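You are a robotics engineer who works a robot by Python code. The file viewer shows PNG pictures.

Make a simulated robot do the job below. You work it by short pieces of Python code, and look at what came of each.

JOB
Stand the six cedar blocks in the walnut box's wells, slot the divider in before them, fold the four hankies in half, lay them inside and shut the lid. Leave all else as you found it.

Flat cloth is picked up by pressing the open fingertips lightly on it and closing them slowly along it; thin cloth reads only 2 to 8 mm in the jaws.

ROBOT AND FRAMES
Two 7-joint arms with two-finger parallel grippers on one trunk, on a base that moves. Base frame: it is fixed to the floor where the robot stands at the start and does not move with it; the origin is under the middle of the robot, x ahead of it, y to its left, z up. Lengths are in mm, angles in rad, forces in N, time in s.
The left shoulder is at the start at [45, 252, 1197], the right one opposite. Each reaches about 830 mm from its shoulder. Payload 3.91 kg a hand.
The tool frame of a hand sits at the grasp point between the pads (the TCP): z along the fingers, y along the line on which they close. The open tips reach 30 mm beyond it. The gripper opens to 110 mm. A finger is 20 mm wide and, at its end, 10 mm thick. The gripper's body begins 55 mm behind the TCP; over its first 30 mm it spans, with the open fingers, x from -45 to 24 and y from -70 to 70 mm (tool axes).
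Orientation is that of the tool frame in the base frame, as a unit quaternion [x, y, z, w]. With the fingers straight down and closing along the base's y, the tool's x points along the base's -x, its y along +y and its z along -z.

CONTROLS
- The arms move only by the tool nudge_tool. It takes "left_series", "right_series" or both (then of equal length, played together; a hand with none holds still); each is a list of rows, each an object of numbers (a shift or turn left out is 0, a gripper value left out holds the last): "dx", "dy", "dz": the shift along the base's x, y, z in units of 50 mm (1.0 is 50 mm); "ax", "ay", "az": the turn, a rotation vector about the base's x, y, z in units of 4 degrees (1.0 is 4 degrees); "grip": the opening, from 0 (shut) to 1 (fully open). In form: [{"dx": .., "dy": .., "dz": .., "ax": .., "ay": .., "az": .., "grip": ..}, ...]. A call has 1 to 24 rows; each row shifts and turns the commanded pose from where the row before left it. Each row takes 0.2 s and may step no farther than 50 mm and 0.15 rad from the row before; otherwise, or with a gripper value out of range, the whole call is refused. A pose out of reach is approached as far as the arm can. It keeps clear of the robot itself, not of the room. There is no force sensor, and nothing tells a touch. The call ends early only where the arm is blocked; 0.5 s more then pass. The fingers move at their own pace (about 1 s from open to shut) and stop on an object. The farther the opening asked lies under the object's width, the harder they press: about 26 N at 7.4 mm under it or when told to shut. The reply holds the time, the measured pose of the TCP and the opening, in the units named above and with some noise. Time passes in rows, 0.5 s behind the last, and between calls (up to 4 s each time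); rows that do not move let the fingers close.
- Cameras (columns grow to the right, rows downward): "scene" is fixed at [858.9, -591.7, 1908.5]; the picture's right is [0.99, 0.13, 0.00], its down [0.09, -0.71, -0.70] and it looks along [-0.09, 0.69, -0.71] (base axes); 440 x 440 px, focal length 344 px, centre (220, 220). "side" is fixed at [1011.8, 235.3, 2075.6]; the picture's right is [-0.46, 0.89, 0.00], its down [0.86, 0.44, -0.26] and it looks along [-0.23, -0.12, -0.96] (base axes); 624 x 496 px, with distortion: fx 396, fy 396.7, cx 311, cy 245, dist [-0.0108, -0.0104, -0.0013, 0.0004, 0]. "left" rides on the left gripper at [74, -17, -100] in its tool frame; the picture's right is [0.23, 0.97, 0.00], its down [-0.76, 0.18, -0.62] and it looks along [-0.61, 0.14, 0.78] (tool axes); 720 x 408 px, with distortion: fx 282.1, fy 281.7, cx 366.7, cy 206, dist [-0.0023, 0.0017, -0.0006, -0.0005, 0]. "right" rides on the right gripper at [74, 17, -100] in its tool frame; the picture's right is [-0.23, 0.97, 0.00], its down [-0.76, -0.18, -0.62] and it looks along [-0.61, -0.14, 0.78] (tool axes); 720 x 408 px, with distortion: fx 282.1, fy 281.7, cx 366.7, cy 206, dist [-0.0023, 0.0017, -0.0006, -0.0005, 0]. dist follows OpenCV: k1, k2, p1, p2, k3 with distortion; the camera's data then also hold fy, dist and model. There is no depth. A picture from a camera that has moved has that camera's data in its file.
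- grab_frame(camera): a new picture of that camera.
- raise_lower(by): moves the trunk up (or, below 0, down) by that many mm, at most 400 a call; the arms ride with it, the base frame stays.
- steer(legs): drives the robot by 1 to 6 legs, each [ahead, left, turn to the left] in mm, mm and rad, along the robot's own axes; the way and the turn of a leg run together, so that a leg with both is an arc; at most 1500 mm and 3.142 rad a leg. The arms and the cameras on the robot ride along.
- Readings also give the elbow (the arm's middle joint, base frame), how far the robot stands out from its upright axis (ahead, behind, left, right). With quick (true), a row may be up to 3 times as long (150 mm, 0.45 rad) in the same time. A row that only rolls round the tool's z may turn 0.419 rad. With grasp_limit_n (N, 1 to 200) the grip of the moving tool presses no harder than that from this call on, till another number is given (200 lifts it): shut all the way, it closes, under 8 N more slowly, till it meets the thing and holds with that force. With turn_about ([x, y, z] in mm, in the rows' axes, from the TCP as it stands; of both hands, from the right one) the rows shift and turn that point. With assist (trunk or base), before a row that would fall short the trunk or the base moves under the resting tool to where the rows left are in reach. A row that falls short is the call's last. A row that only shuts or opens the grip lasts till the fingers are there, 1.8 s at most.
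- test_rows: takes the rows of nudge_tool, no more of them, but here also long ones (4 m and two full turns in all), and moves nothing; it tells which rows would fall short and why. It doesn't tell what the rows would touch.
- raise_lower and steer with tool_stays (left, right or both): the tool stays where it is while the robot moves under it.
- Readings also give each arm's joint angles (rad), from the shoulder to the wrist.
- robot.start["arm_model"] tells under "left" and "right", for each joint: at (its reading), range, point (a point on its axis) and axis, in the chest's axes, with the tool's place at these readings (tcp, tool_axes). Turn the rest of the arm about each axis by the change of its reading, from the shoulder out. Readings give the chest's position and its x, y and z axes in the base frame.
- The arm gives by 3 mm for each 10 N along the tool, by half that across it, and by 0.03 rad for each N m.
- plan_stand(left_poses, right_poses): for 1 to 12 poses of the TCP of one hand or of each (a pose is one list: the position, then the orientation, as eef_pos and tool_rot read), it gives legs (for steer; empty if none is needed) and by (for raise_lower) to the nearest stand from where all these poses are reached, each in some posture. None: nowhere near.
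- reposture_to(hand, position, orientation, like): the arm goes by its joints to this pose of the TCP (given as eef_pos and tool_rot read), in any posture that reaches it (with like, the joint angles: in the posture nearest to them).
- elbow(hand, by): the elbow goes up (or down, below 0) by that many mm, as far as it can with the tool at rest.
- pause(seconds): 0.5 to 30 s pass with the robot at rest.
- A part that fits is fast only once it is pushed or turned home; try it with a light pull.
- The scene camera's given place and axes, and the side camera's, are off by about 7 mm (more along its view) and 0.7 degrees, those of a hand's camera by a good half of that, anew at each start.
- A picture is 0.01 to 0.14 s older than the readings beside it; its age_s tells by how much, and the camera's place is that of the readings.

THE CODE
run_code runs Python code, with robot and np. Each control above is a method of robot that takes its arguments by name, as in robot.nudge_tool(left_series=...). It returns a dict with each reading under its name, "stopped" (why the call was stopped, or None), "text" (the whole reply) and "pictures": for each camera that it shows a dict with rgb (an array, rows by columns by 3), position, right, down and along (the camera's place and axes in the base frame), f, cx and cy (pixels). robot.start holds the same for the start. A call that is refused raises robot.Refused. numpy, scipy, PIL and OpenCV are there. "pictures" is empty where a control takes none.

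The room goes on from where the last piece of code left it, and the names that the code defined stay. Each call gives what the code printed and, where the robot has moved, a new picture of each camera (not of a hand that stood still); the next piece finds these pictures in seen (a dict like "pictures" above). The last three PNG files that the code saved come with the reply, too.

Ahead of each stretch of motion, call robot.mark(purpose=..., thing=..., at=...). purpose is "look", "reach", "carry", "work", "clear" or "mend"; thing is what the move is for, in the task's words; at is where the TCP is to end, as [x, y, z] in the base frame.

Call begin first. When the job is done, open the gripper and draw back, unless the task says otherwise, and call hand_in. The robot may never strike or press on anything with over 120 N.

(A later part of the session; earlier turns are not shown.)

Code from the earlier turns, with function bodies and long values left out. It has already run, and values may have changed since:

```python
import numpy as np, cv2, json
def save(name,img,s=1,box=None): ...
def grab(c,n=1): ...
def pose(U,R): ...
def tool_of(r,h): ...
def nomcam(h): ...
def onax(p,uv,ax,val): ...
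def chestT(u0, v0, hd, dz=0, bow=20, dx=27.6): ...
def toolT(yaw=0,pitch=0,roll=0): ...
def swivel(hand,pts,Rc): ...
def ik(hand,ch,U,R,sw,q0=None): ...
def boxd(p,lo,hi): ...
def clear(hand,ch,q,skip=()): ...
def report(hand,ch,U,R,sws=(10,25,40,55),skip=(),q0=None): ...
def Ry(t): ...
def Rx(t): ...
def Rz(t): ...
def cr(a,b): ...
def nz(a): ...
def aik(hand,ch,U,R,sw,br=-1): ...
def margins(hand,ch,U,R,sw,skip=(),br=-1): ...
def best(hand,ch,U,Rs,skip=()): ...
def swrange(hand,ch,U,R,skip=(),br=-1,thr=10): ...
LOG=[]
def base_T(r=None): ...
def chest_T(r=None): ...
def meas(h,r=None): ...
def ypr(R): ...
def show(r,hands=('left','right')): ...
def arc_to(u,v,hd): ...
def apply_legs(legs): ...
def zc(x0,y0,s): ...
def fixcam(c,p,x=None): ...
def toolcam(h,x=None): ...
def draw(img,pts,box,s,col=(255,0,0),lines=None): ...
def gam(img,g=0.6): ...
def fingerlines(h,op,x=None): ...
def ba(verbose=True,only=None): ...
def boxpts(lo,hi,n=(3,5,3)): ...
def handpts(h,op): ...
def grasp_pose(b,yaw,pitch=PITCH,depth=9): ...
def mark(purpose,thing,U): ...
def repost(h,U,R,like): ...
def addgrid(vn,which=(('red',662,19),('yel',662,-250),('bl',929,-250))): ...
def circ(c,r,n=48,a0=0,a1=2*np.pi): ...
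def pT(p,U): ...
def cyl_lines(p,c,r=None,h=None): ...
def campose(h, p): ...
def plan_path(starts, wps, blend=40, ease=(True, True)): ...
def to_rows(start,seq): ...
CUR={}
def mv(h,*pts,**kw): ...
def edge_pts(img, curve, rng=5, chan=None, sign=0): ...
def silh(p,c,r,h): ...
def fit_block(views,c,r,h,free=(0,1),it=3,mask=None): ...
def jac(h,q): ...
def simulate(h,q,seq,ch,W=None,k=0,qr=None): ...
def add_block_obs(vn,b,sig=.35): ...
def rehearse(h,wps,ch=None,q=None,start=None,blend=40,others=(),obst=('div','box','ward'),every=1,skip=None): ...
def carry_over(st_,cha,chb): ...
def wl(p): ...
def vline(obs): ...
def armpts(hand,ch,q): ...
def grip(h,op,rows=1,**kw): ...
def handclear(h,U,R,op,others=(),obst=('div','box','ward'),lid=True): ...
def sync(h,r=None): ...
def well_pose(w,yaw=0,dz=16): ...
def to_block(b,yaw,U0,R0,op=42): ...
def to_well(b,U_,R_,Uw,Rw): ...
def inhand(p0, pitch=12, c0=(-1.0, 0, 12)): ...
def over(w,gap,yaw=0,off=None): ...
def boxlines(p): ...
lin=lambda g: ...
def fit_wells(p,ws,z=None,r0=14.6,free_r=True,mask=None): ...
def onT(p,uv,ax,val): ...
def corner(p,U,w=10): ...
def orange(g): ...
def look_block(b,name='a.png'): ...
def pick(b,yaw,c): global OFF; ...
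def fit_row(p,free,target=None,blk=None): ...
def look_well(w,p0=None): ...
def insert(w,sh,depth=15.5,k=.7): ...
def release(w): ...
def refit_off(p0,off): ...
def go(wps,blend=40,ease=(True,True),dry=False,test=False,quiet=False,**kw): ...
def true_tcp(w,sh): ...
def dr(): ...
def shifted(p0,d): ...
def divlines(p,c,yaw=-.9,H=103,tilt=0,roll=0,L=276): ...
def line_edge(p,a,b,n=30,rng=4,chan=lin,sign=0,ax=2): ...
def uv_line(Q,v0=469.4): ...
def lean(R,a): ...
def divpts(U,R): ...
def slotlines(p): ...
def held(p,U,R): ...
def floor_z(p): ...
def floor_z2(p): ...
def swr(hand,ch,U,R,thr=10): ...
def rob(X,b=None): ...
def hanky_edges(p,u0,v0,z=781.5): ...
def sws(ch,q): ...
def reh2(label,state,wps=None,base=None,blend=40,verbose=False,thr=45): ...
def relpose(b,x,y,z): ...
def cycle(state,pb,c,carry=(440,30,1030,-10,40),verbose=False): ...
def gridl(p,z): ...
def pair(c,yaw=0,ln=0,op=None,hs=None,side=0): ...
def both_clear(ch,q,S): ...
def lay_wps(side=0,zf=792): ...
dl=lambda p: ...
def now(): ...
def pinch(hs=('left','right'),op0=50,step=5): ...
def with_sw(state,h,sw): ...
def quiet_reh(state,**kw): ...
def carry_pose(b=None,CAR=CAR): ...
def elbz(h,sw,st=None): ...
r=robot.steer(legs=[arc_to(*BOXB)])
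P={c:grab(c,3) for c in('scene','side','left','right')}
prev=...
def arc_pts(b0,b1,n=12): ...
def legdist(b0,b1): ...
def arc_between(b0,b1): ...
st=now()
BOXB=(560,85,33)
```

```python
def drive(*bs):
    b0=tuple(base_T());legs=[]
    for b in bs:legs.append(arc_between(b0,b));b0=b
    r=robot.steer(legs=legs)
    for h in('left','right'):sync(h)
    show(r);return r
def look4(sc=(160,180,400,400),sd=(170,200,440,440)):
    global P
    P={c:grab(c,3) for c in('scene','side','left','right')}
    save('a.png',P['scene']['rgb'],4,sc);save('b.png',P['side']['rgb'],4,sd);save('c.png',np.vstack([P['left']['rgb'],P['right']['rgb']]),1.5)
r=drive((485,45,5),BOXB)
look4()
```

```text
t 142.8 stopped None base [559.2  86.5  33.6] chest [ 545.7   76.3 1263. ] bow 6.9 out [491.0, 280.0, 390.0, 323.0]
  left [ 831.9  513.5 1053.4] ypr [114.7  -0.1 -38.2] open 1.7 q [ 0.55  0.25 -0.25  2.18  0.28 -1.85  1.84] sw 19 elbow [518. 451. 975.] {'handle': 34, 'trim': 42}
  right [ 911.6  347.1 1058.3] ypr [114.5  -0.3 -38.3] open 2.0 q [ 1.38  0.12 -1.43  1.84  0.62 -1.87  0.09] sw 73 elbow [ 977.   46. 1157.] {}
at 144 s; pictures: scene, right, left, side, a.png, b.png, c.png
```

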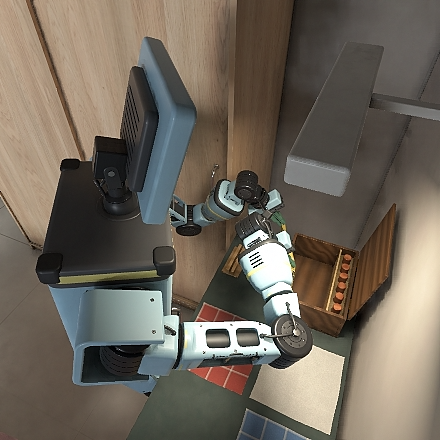

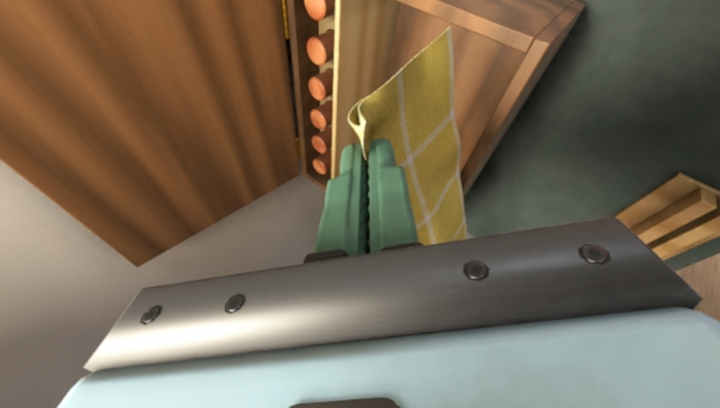

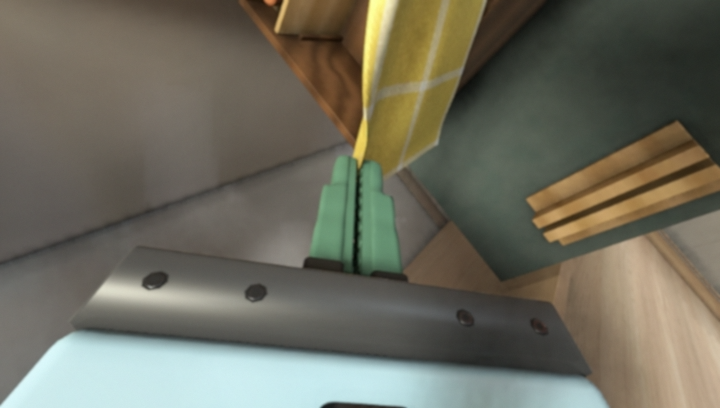

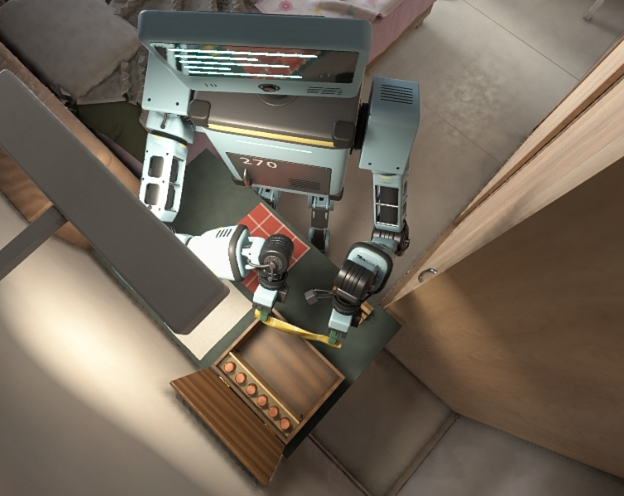

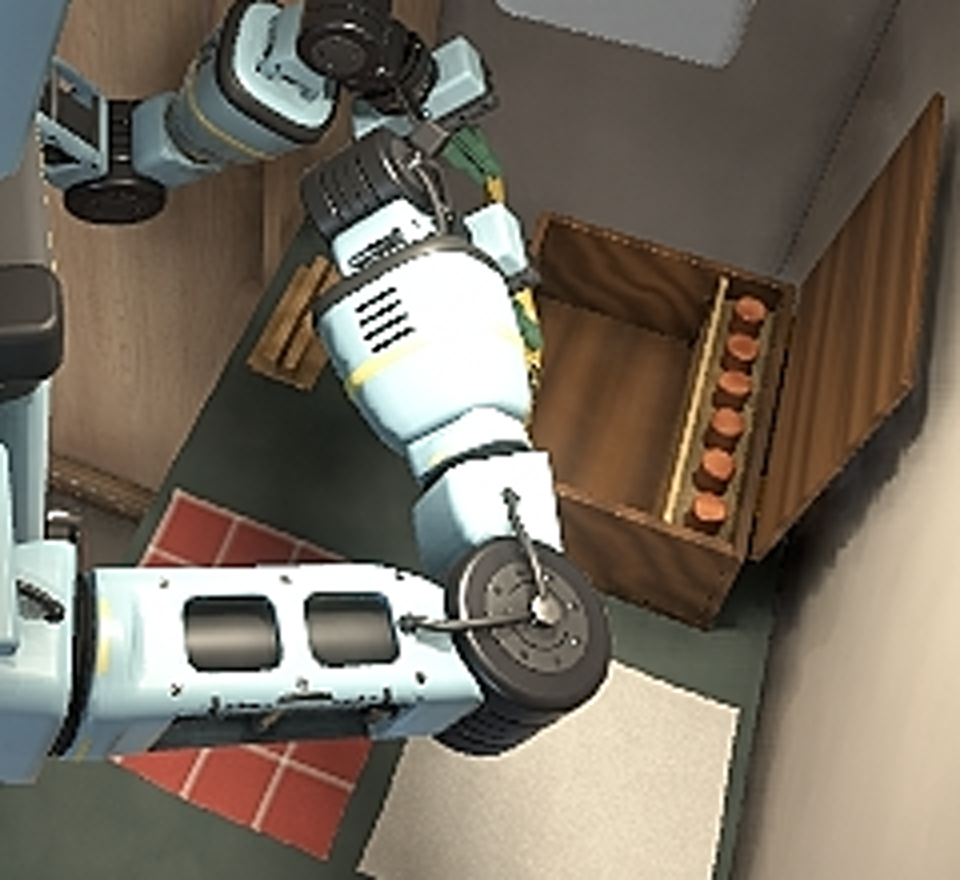

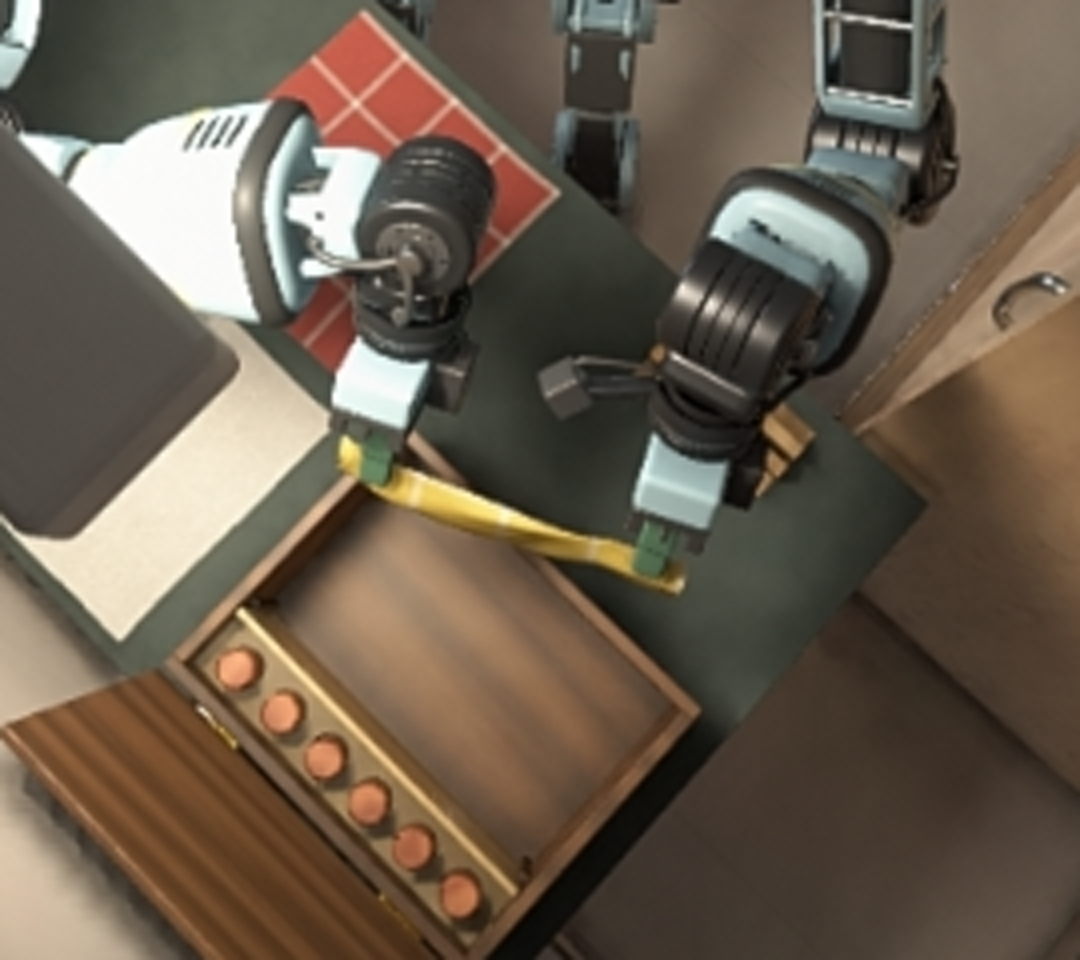

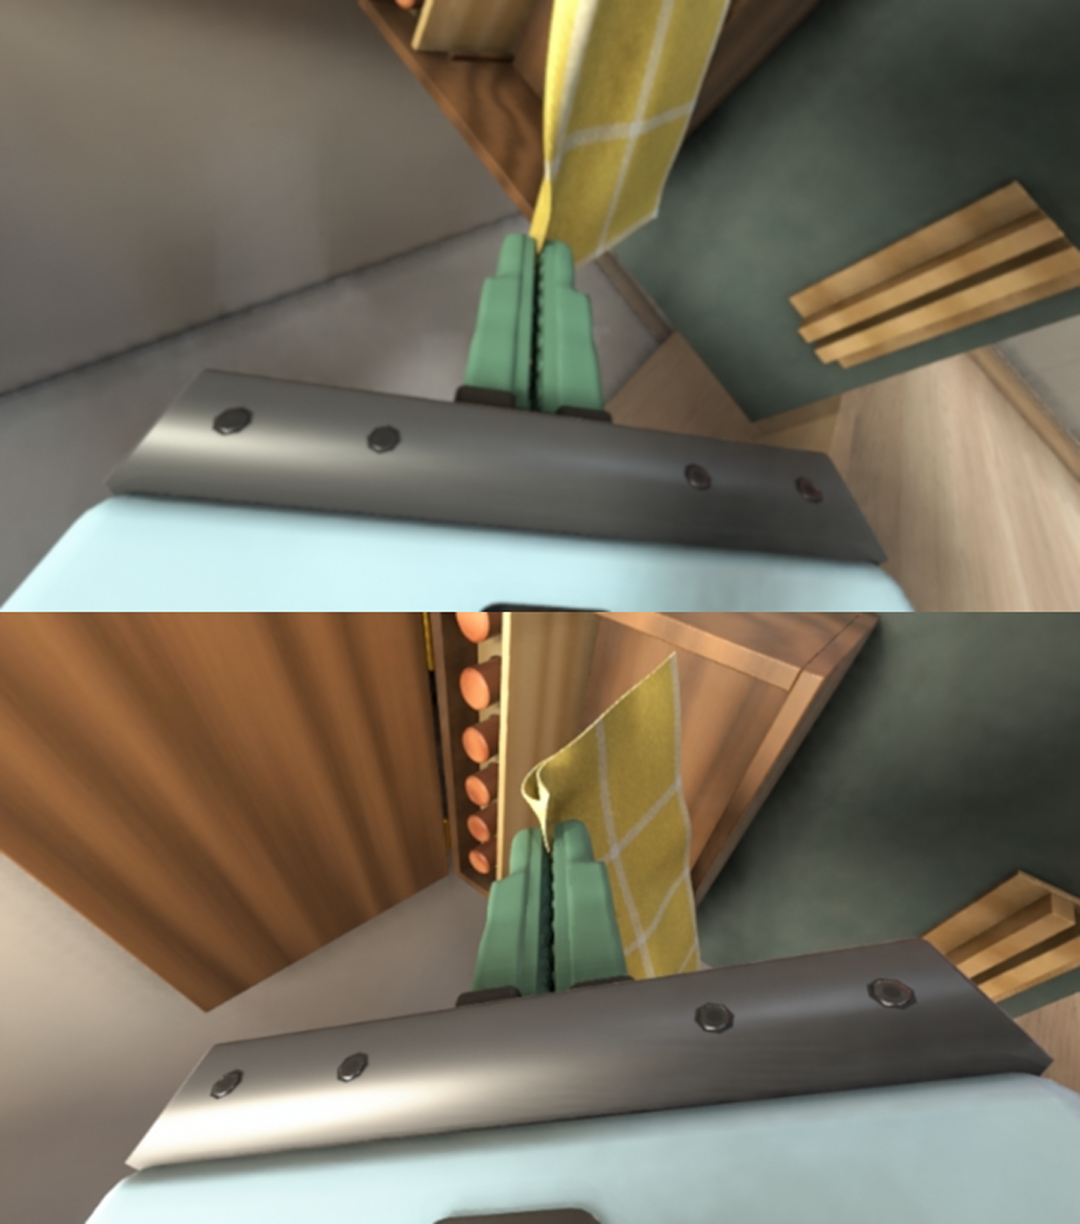

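```python
def boxlines(p):
    L=[[(891,317,906),(891,620,906),(1130,620,906),(1130,317,906),(891,317,906)],[(902,329.5,906),(902,609.3,906),(1119,609.3,906),(1119,329.5,906),(902,329.5,906)],[(1065.5,330,901),(1065.5,609,901)],[(902,329.5,792),(902,609.3,792),(1065.5,609.3,792),(1065.5,329.5,792),(902,329.5,792)]]
    out=[]
    for l in L:
        l=np.array(l,float);pts=np.vstack([np.linspace(a,b,10) for a,b in zip(l[:-1],l[1:])]);out.append(pT(p,pts))
    return out
ims=[]
for h in('left','right'):
    p=fixcam(h,P[h]);ims.append(draw(P[h]['rgb'],[],(200,0,620,260),2.5,(255,0,0),boxlines(p)))
save('a.png',np.vstack(ims))
s5=reh2('lay',now(),wps=lay_wps(),verbose=True)
print(np.linalg.norm(CUR['left'][0]-CUR['right'][0]))
```

```text
[ 851.  518. 1055.] {'l': 18, 'r': 72} {'l.handle': 34, 'l.trim': 36, 'l.j6': 42, 'r.j6': 34}
      [ 886.  527. 1055.] {'l': 19, 'r': 70} {'l.ward': 37, 'l.handle': 30, 'l.trim': 26, 'r.j6': 36}
      [ 920.  535. 1055.] {'l': 19, 'r': 69} {'l.ward': 36, 'l.handle': 23, 'l.trim': 26, 'r.j6': 38}
      [ 954.  544. 1055.] {'l': 19, 'r': 68} {'l.ward': 44, 'l.handle': 24, 'l.trim': 33, 'r.j6': 41}
      [ 988.  552. 1054.] {'l': 20, 'r': 67} {'l.ward': 42, 'l.handle': 34, 'l.trim': 31, 'r.j6': 44}
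      [1013.  559. 1039.] {'l': 20, 'r': 66} {'l.trim': 35}
      [1021.  560. 1015.] {'l': 20, 'r': 66} {'l.trim': 40}
      [1023.  560.  990.] {'l': 20, 'r': 65} {}
      [1025.  560.  966.] {'l': 21, 'r': 65} {}
      [1026.  560.  943.] {'l': 21, 'r': 65} {'l.fing-divider': 25, 'r.torso': 43, 'r.fing-divider': 25}
      [1023.  560.  923.] {'l': 21, 'r': 64} {'l.fing-divider': 23, 'r.torso': 41, 'r.fing-divider': 23}
      [1015.  560.  907.] {'l': 22, 'r': 63} {'l.fing-divider': 32, 'r.torso': 39, 'r.fing-divider': 32}
      [1005.  560.  896.] {'l': 22, 'r': 61} {'l.fing-lside': 38, 'r.torso': 37, 'r.fing-rside': 39}
      [993. 560. 887.] {'l': 23, 'r': 60} {'l.motor-lside': 31, 'r.torso': 35, 'r.rail-rside': 35}
      [981. 560. 879.] {'l': 23, 'r': 59} {'l.motor-lside': 25, 'r.torso': 34, 'r.rail-front': 27}
      [967. 560. 874.] {'l': 24, 'r': 57} {'l.rail-front': 19, 'r.torso': 32, 'r.rail-front': 19}
      [953. 560. 870.] {'l': 25, 'r': 56} {'l.rail-front': 16, 'r.torso': 31, 'r.rail-front': 16}
      [946. 560. 868.] {'l': 25, 'r': 55} {'l.rail-front': 16, 'r.torso': 30, 'r.rail-front': 16}
  lay      n18 {'l': 25, 'r': 55} mid [946. 469. 868.] {'l.ward': 36, 'l.handle': 23, 'l.trim': 26, 'l.j6': 42, 'r.torso': 30, 'r.j6': 34, 'r.fing-rside': 39, 'l.fing-lside': 38, 'l.fing-divider': 23, 'r.fing-divider': 23, 'l.motor-lside': 25, 'r.rail-rside': 35, 'r.rail-front': 16, 'l.rail-front': 16}
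182.96460578869093
at 144 s; pictures: a.png
```

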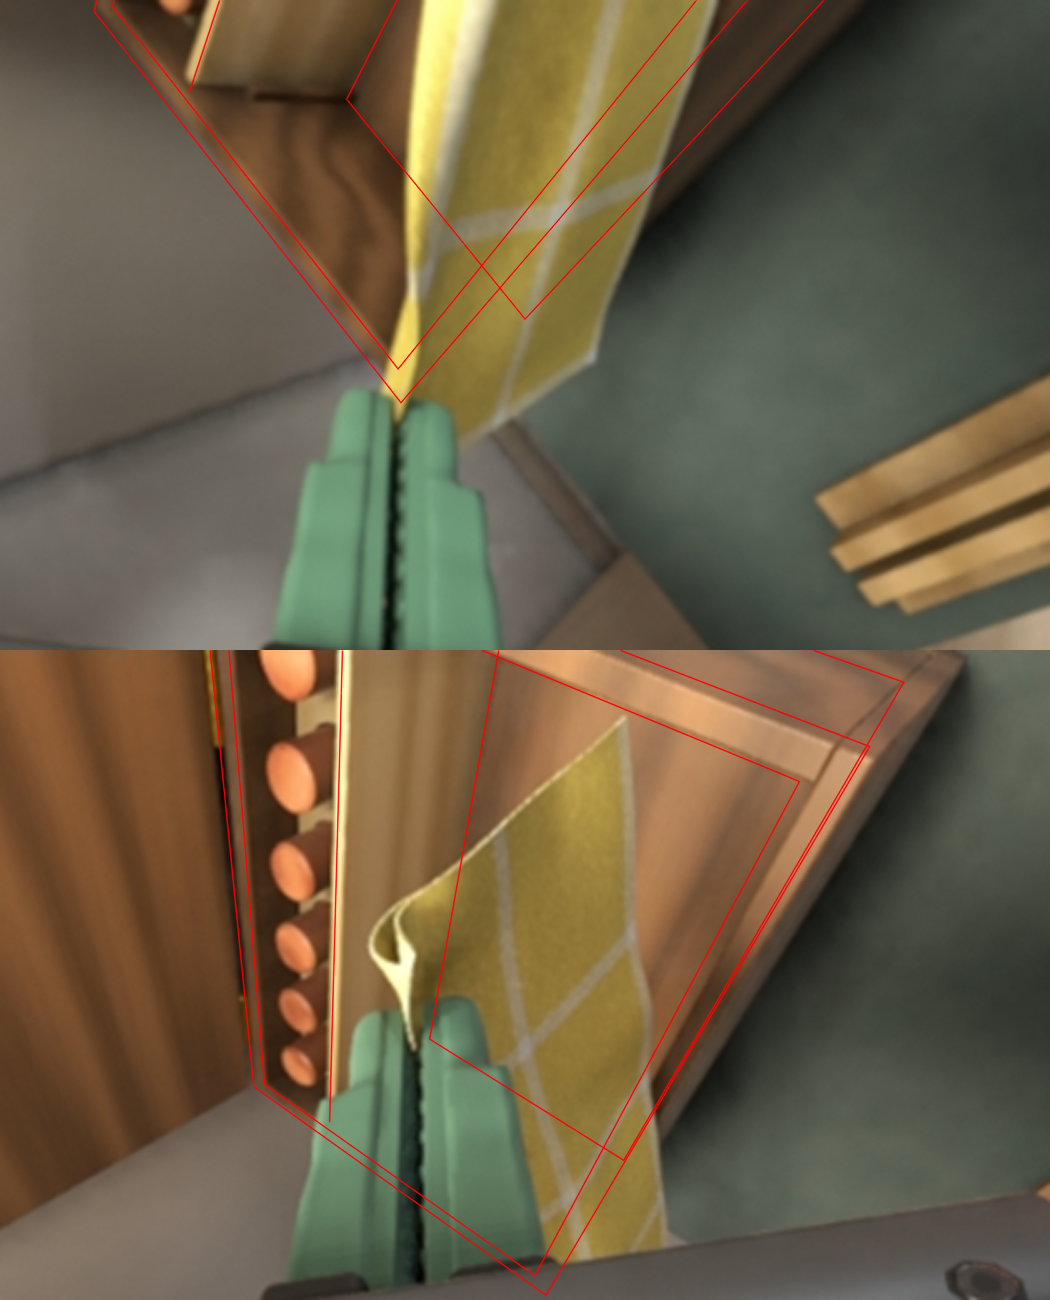

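```python
for h,uv in(('left',(438,143)),('right',(450,26.5))):
    p=fixcam(h,P[h]);U,R,_=CUR[h];tip=U+R@[0,0,30]
    for z in(900,910,920,930):print(h,z,(Rz(-np.radians(24.6))@(onT(p,uv,2,z)-tip)).round(0))
HS=91
w=[(pair([1028,469.4,1040],0,26),34),(pair([1036,469.4,928],0,20),24)]
reh2('lay1',now(),wps=w)
go(w,test=True)
```

```text
left 900 [   4.   17. -131.]
left 910 [   1.   13. -121.]
left 920 [  -2.    9. -111.]
left 930 [  -5.    5. -101.]
right 900 [  19.  -31. -134.]
right 910 [  14.  -33. -124.]
right 920 [   9.  -35. -114.]
right 930 [   4.  -36. -104.]
  lay1     n11 {'l': 21, 'r': 64} mid [1026.  469.  956.] {'l.ward': 35, 'l.handle': 22, 'l.trim': 25, 'l.j6': 40, 'r.j6': 34, 'l.fing-divider': 36, 'r.fing-divider': 36}
11 rows: every row is in reach
at 144 s; pictures: scene, side
```

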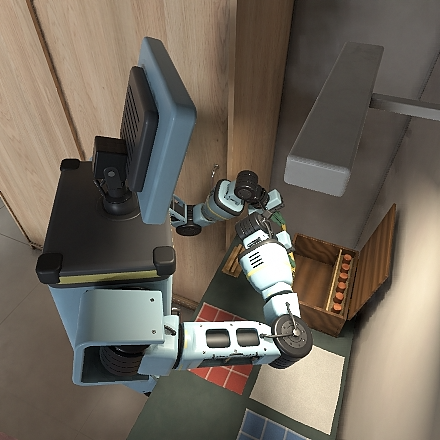

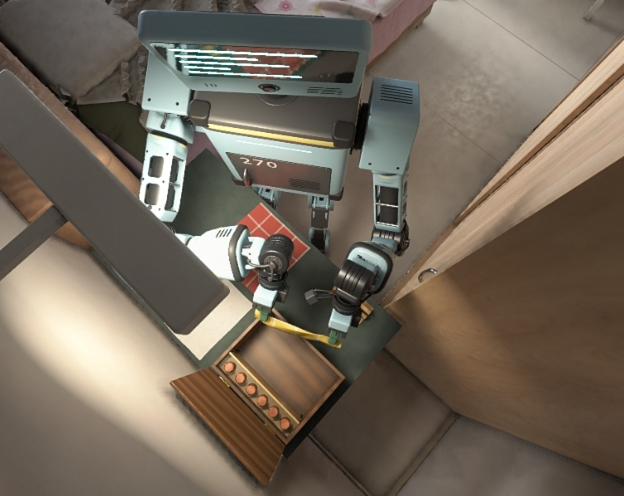

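```python
VC=473.5
w=[(pair([950,452,1052],13,33),30),(pair([1030,VC,1046],0,26),32),(pair([1036,VC,934],0,20),24)]
reh2('lay1',now(),wps=w)
r=go(w)
look4()
```

```text
lay1     n12 {'l': 21, 'r': 64} mid [1026.  474.  962.] {'l.ward': 31, 'l.handle': 19, 'l.trim': 21, 'l.j6': 39, 'r.torso': 43, 'r.j6': 27, 'r.fing-divider': 41, 'l.fing-divider': 41}
t 146.9 stopped None base [559.4  86.6  33.6] chest [ 546.1   76.8 1263.2] bow 6.9 out [693.0, 280.0, 319.0, 311.0]
  left [1025.1  567.7  962.8] ypr [ 90.1   0.  -20.4] open 1.8 q [ 1.12  0.03 -0.39  0.83  0.46 -1.44  1.26] sw 20 elbow [ 670.  461. 1107.] {}
  right [1026.8  381.6  960.7] ypr [ 90.1   0.1 -20.1] open 2.0 q [ 1.34  0.01 -1.38  1.09  0.83 -1.59  0.05] sw 71 elbow [ 950.   74. 1154.] {'torso': 47}
   err left [ 0.75  1.71 -0.05] [-0.03 -0.19  0.1 ] rows 12
   err right [-0.44  0.76 -1.39] [ 0.13 -0.09  0.2 ] rows 12
at 147 s; pictures: scene, right, left, side, a.png, b.png, c.png
```

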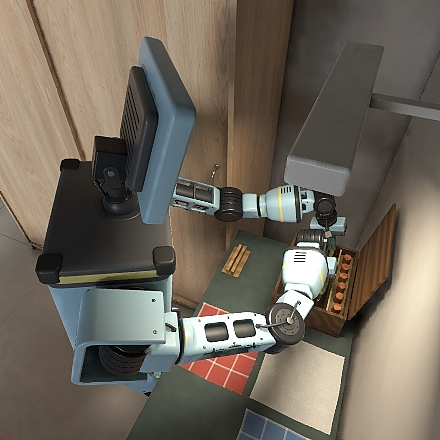

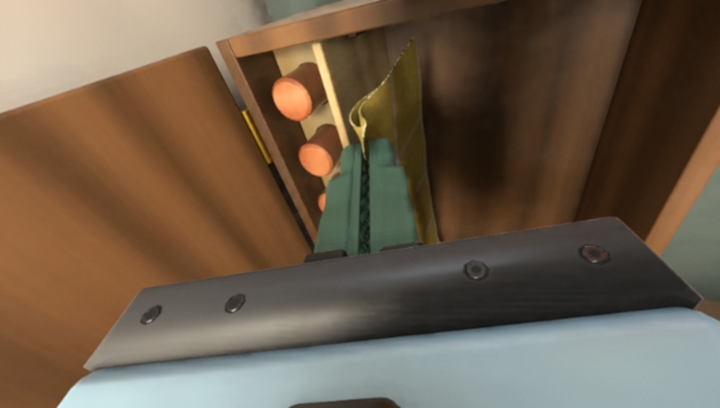

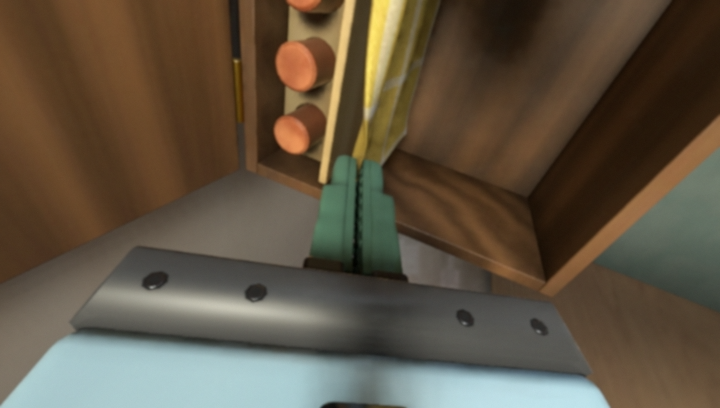

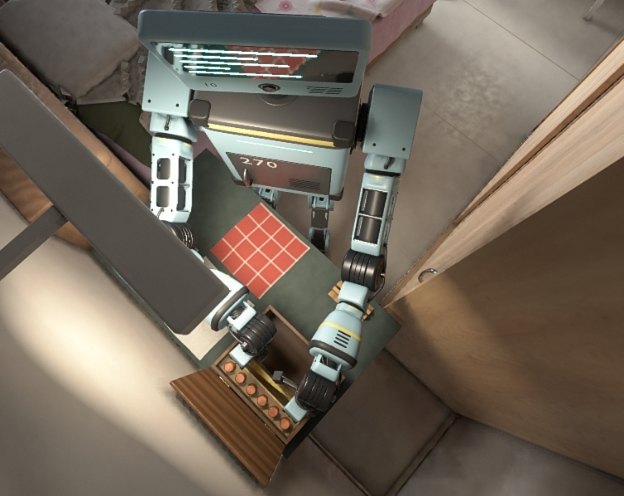

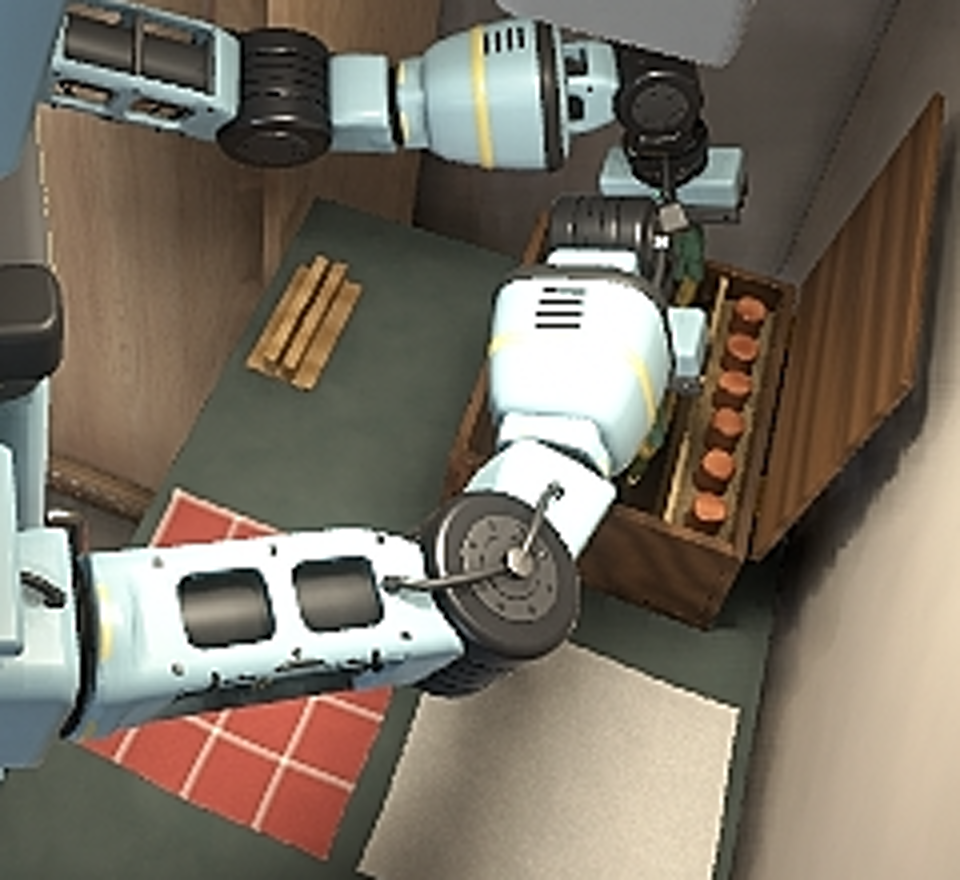

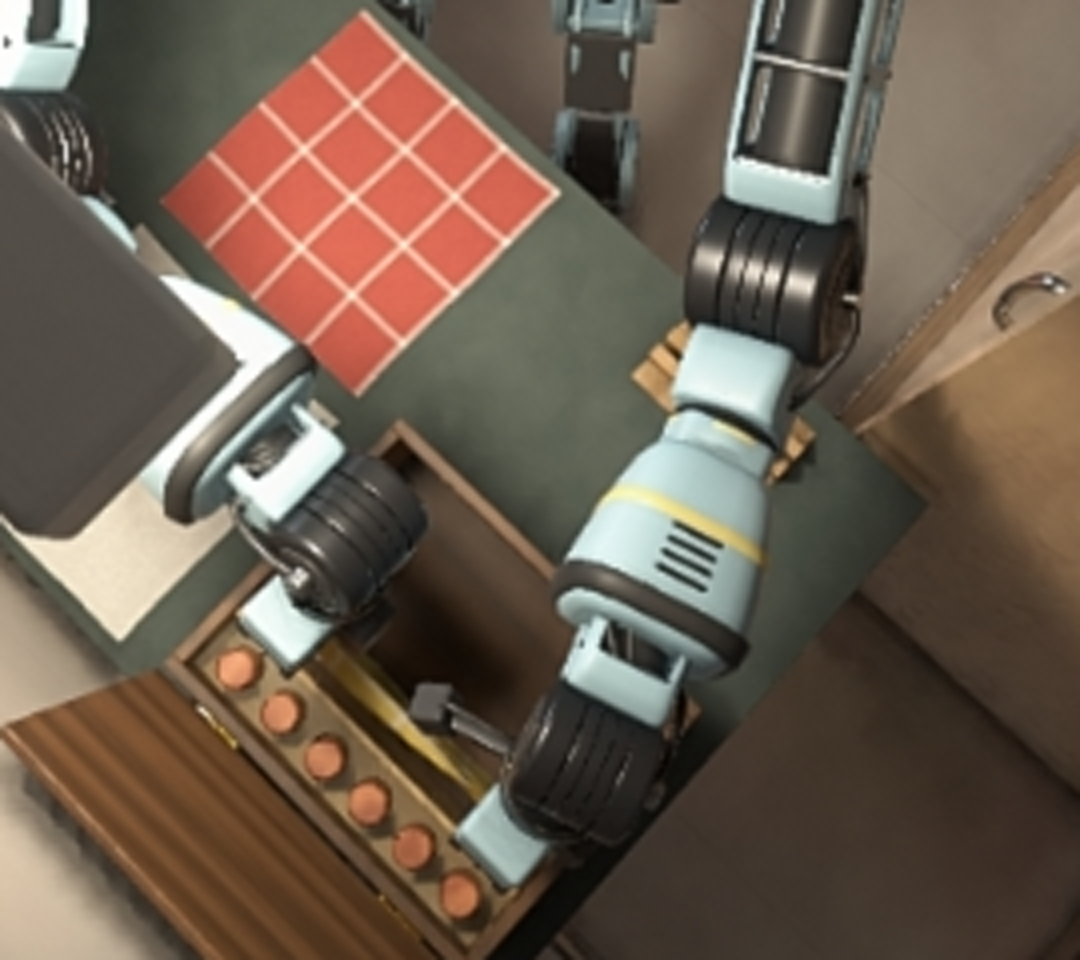

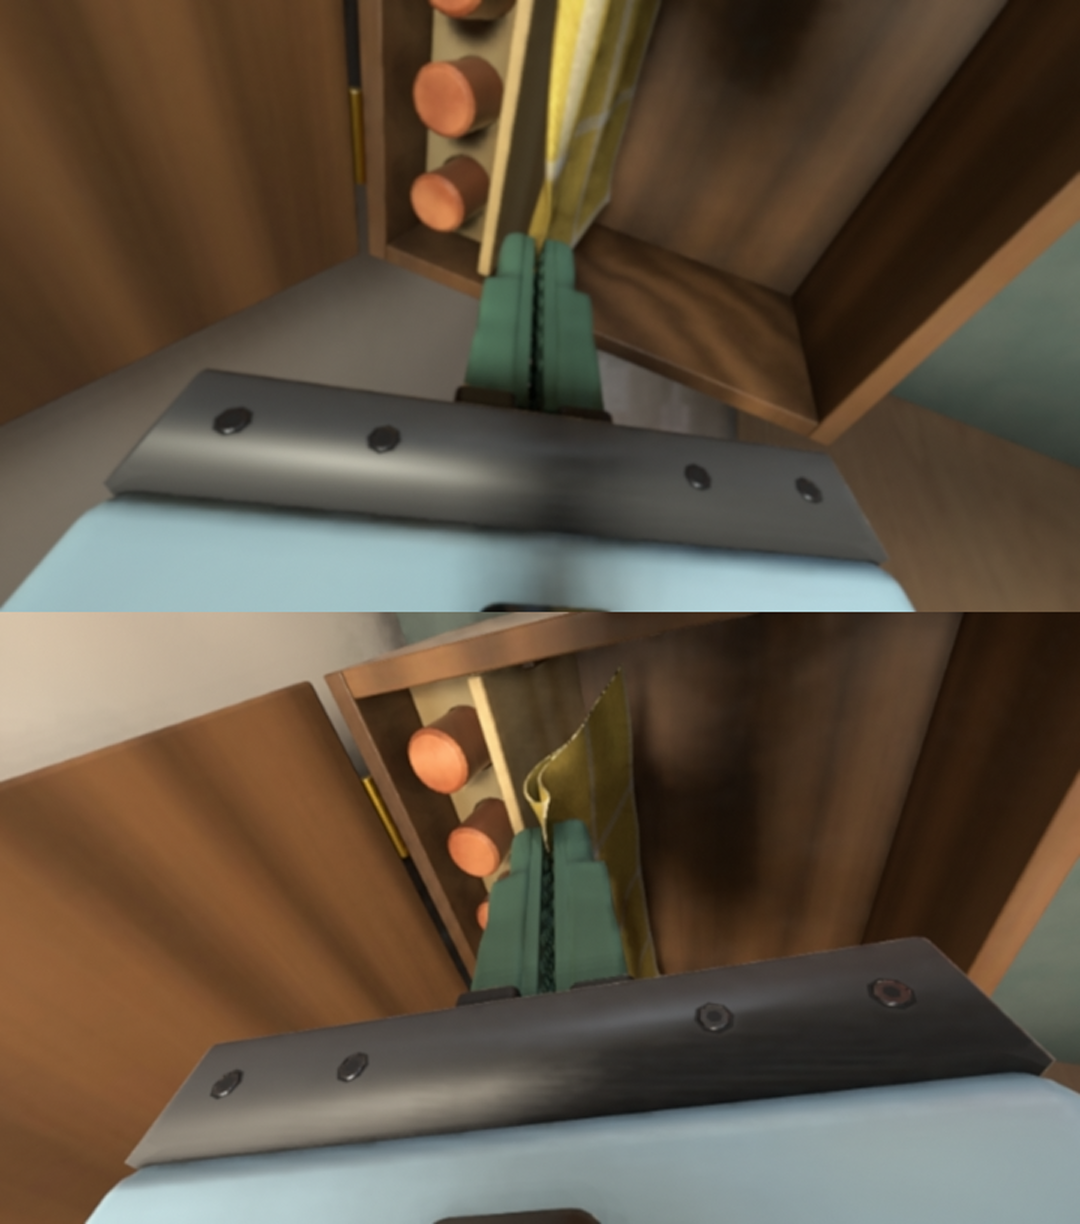

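```python
for h,uv in(('left',(407,134)),('right',(414,39))):
    p=fixcam(h,P[h])
    print(h,[onT(p,uv,2,z).round(0) for z in(800,810,820)])
ims=[]
for h in('left','right'):
    p=fixcam(h,P[h]);ims.append(draw(gam(P[h]['rgb'],.7),[],(200,0,720,320),2,(255,0,0),boxlines(p)))
save('a.png',np.vstack(ims))
w=[(pair([1038,VC,912],0,18),14),(pair([994,VC,858],0,8),14),(pair([942,VC,838],0,0),13)]
reh2('lay2',now(),wps=w,blend=[14,28,0],verbose=True)
```

```text
left [array([1031.,  588.,  800.]), array([1030.,  584.,  810.]), array([1029.,  580.,  820.])]
right [array([1039.,  357.,  800.]), array([1036.,  355.,  810.]), array([1034.,  353.,  820.])]
      [1027.  566.  956.] {'l': 20, 'r': 70} {'l.fing-divider': 35, 'r.fing-divider': 34}
      [1027.  565.  943.] {'l': 20, 'r': 70} {'l.fing-divider': 25, 'r.torso': 44, 'r.fing-divider': 25}
      [1022.  565.  931.] {'l': 20, 'r': 69} {'l.fing-divider': 25, 'r.torso': 43, 'r.fing-divider': 25}
      [1014.  564.  921.] {'l': 21, 'r': 68} {'l.fing-divider': 33, 'r.torso': 41, 'r.fing-divider': 33}
      [1007.  564.  911.] {'l': 21, 'r': 67} {'l.fing-lside': 33, 'r.torso': 40, 'r.fing-divider': 42}
      [999. 564. 901.] {'l': 22, 'r': 66} {'l.fing-lside': 33, 'r.torso': 38, 'r.fing-rside': 43}
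      [990. 564. 892.] {'l': 22, 'r': 65} {'l.fing-lside': 33, 'r.torso': 37, 'r.rail-front': 40}
      [980. 564. 885.] {'l': 23, 'r': 64} {'l.motor-lside': 31, 'r.torso': 36, 'r.rail-front': 31}
      [969. 564. 879.] {'l': 23, 'r': 63} {'l.rail-front': 24, 'r.torso': 34, 'r.rail-front': 24}
      [958. 564. 875.] {'l': 24, 'r': 62} {'l.rail-front': 20, 'r.torso': 33, 'r.rail-front': 20}
      [947. 564. 870.] {'l': 24, 'r': 62} {'l.rail-front': 17, 'r.torso': 32, 'r.rail-front': 17}
      [942. 564. 868.] {'l': 24, 'r': 61} {'l.rail-front': 16, 'r.torso': 32, 'r.rail-front': 16}
  lay2     n12 {'l': 24, 'r': 61} mid [942. 474. 868.] {'l.fing-divider': 25, 'r.torso': 32, 'r.fing-divider': 25, 'l.fing-lside': 33, 'r.fing-rside': 43, 'r.rail-front': 16, 'l.motor-lside': 31, 'l.rail-front': 16}
at 147 s; pictures: a.png
```

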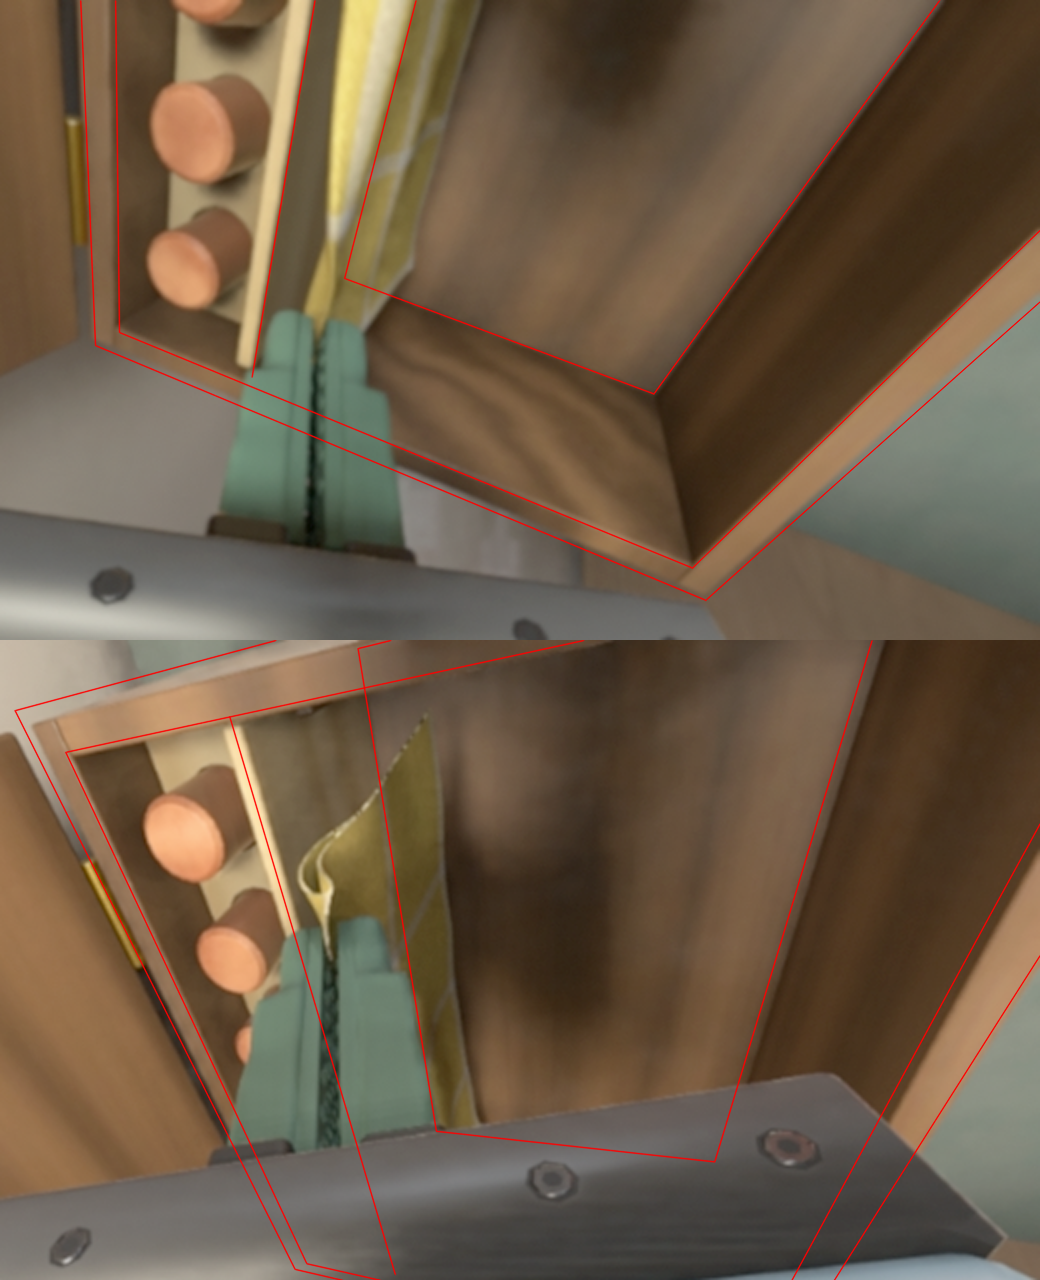

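```python
VC=472.5
w=[(pair([1049,VC,918],0,19),13),(pair([996,VC,860],0,8),14),(pair([944,VC,837],0,0),13)]
reh2('lay2',now(),wps=w,blend=[8,28,0],verbose=True)
r=go(w,blend=[8,28,0])
look4()
```

```text
[1030.  565.  957.] {'l': 20, 'r': 70} {'l.fing-divider': 34, 'r.fing-divider': 34}
      [1037.  564.  947.] {'l': 20, 'r': 70} {'l.fing-divider': 22, 'r.fing-divider': 22}
      [1030.  564.  935.] {'l': 20, 'r': 69} {'l.fing-divider': 18, 'r.torso': 44, 'r.fing-divider': 18}
      [1021.  564.  925.] {'l': 21, 'r': 68} {'l.fing-divider': 26, 'r.torso': 42, 'r.fing-divider': 26}
      [1012.  564.  914.] {'l': 21, 'r': 67} {'l.fing-lside': 34, 'r.torso': 41, 'r.fing-divider': 36}
      [1004.  564.  904.] {'l': 21, 'r': 66} {'l.fing-lside': 34, 'r.torso': 39, 'r.fing-rside': 42}
      [994. 564. 895.] {'l': 22, 'r': 65} {'l.fing-lside': 34, 'r.torso': 38, 'r.fing-rside': 42}
      [983. 564. 887.] {'l': 22, 'r': 65} {'l.motor-lside': 33, 'r.torso': 36, 'r.rail-front': 35}
      [972. 564. 881.] {'l': 23, 'r': 64} {'l.rail-front': 26, 'r.torso': 35, 'r.rail-front': 26}
      [961. 564. 875.] {'l': 23, 'r': 63} {'l.rail-front': 20, 'r.torso': 34, 'r.rail-front': 20}
      [950. 564. 870.] {'l': 24, 'r': 62} {'l.rail-front': 16, 'r.torso': 33, 'r.rail-front': 16}
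      [944. 564. 867.] {'l': 24, 'r': 61} {'l.motor-lside': 15, 'r.torso': 32, 'r.rail-front': 15}
  lay2     n12 {'l': 24, 'r': 61} mid [944. 472. 867.] {'l.fing-divider': 18, 'r.torso': 32, 'r.fing-divider': 18, 'l.fing-lside': 34, 'r.fing-rside': 42, 'l.motor-lside': 15, 'r.rail-front': 15, 'l.rail-front': 16}
t 150.4 stopped None base [559.4  86.6  33.6] chest [ 546.8   76.9 1263. ] bow 6.9 out [640.0, 280.0, 328.0, 310.0]
  left [943.3 561.6 867.5] ypr [89.9 -0.   0.2] open 1.7 q [ 1.02  0.06 -0.46  0.77  0.39 -1.61  1.26] sw 24 elbow [ 654.  456. 1076.] {}
  right [945.1 381.6 868.8] ypr [89.7 -0.5  0.3] open 2.0 q [ 1.17 -0.06 -1.32  0.96  0.99 -1.49 -0.  ] sw 62 elbow [ 915.   79. 1102.] {'torso': 32}
   err left [-1.06 -1.29  1.2 ] [-0.04  0.18 -0.26] rows 12
   err right [0.03 0.93 2.78] [-0.27  0.24 -0.15] rows 12
at 154 s; pictures: scene, right, left, side, a.png, b.png, c.png
```

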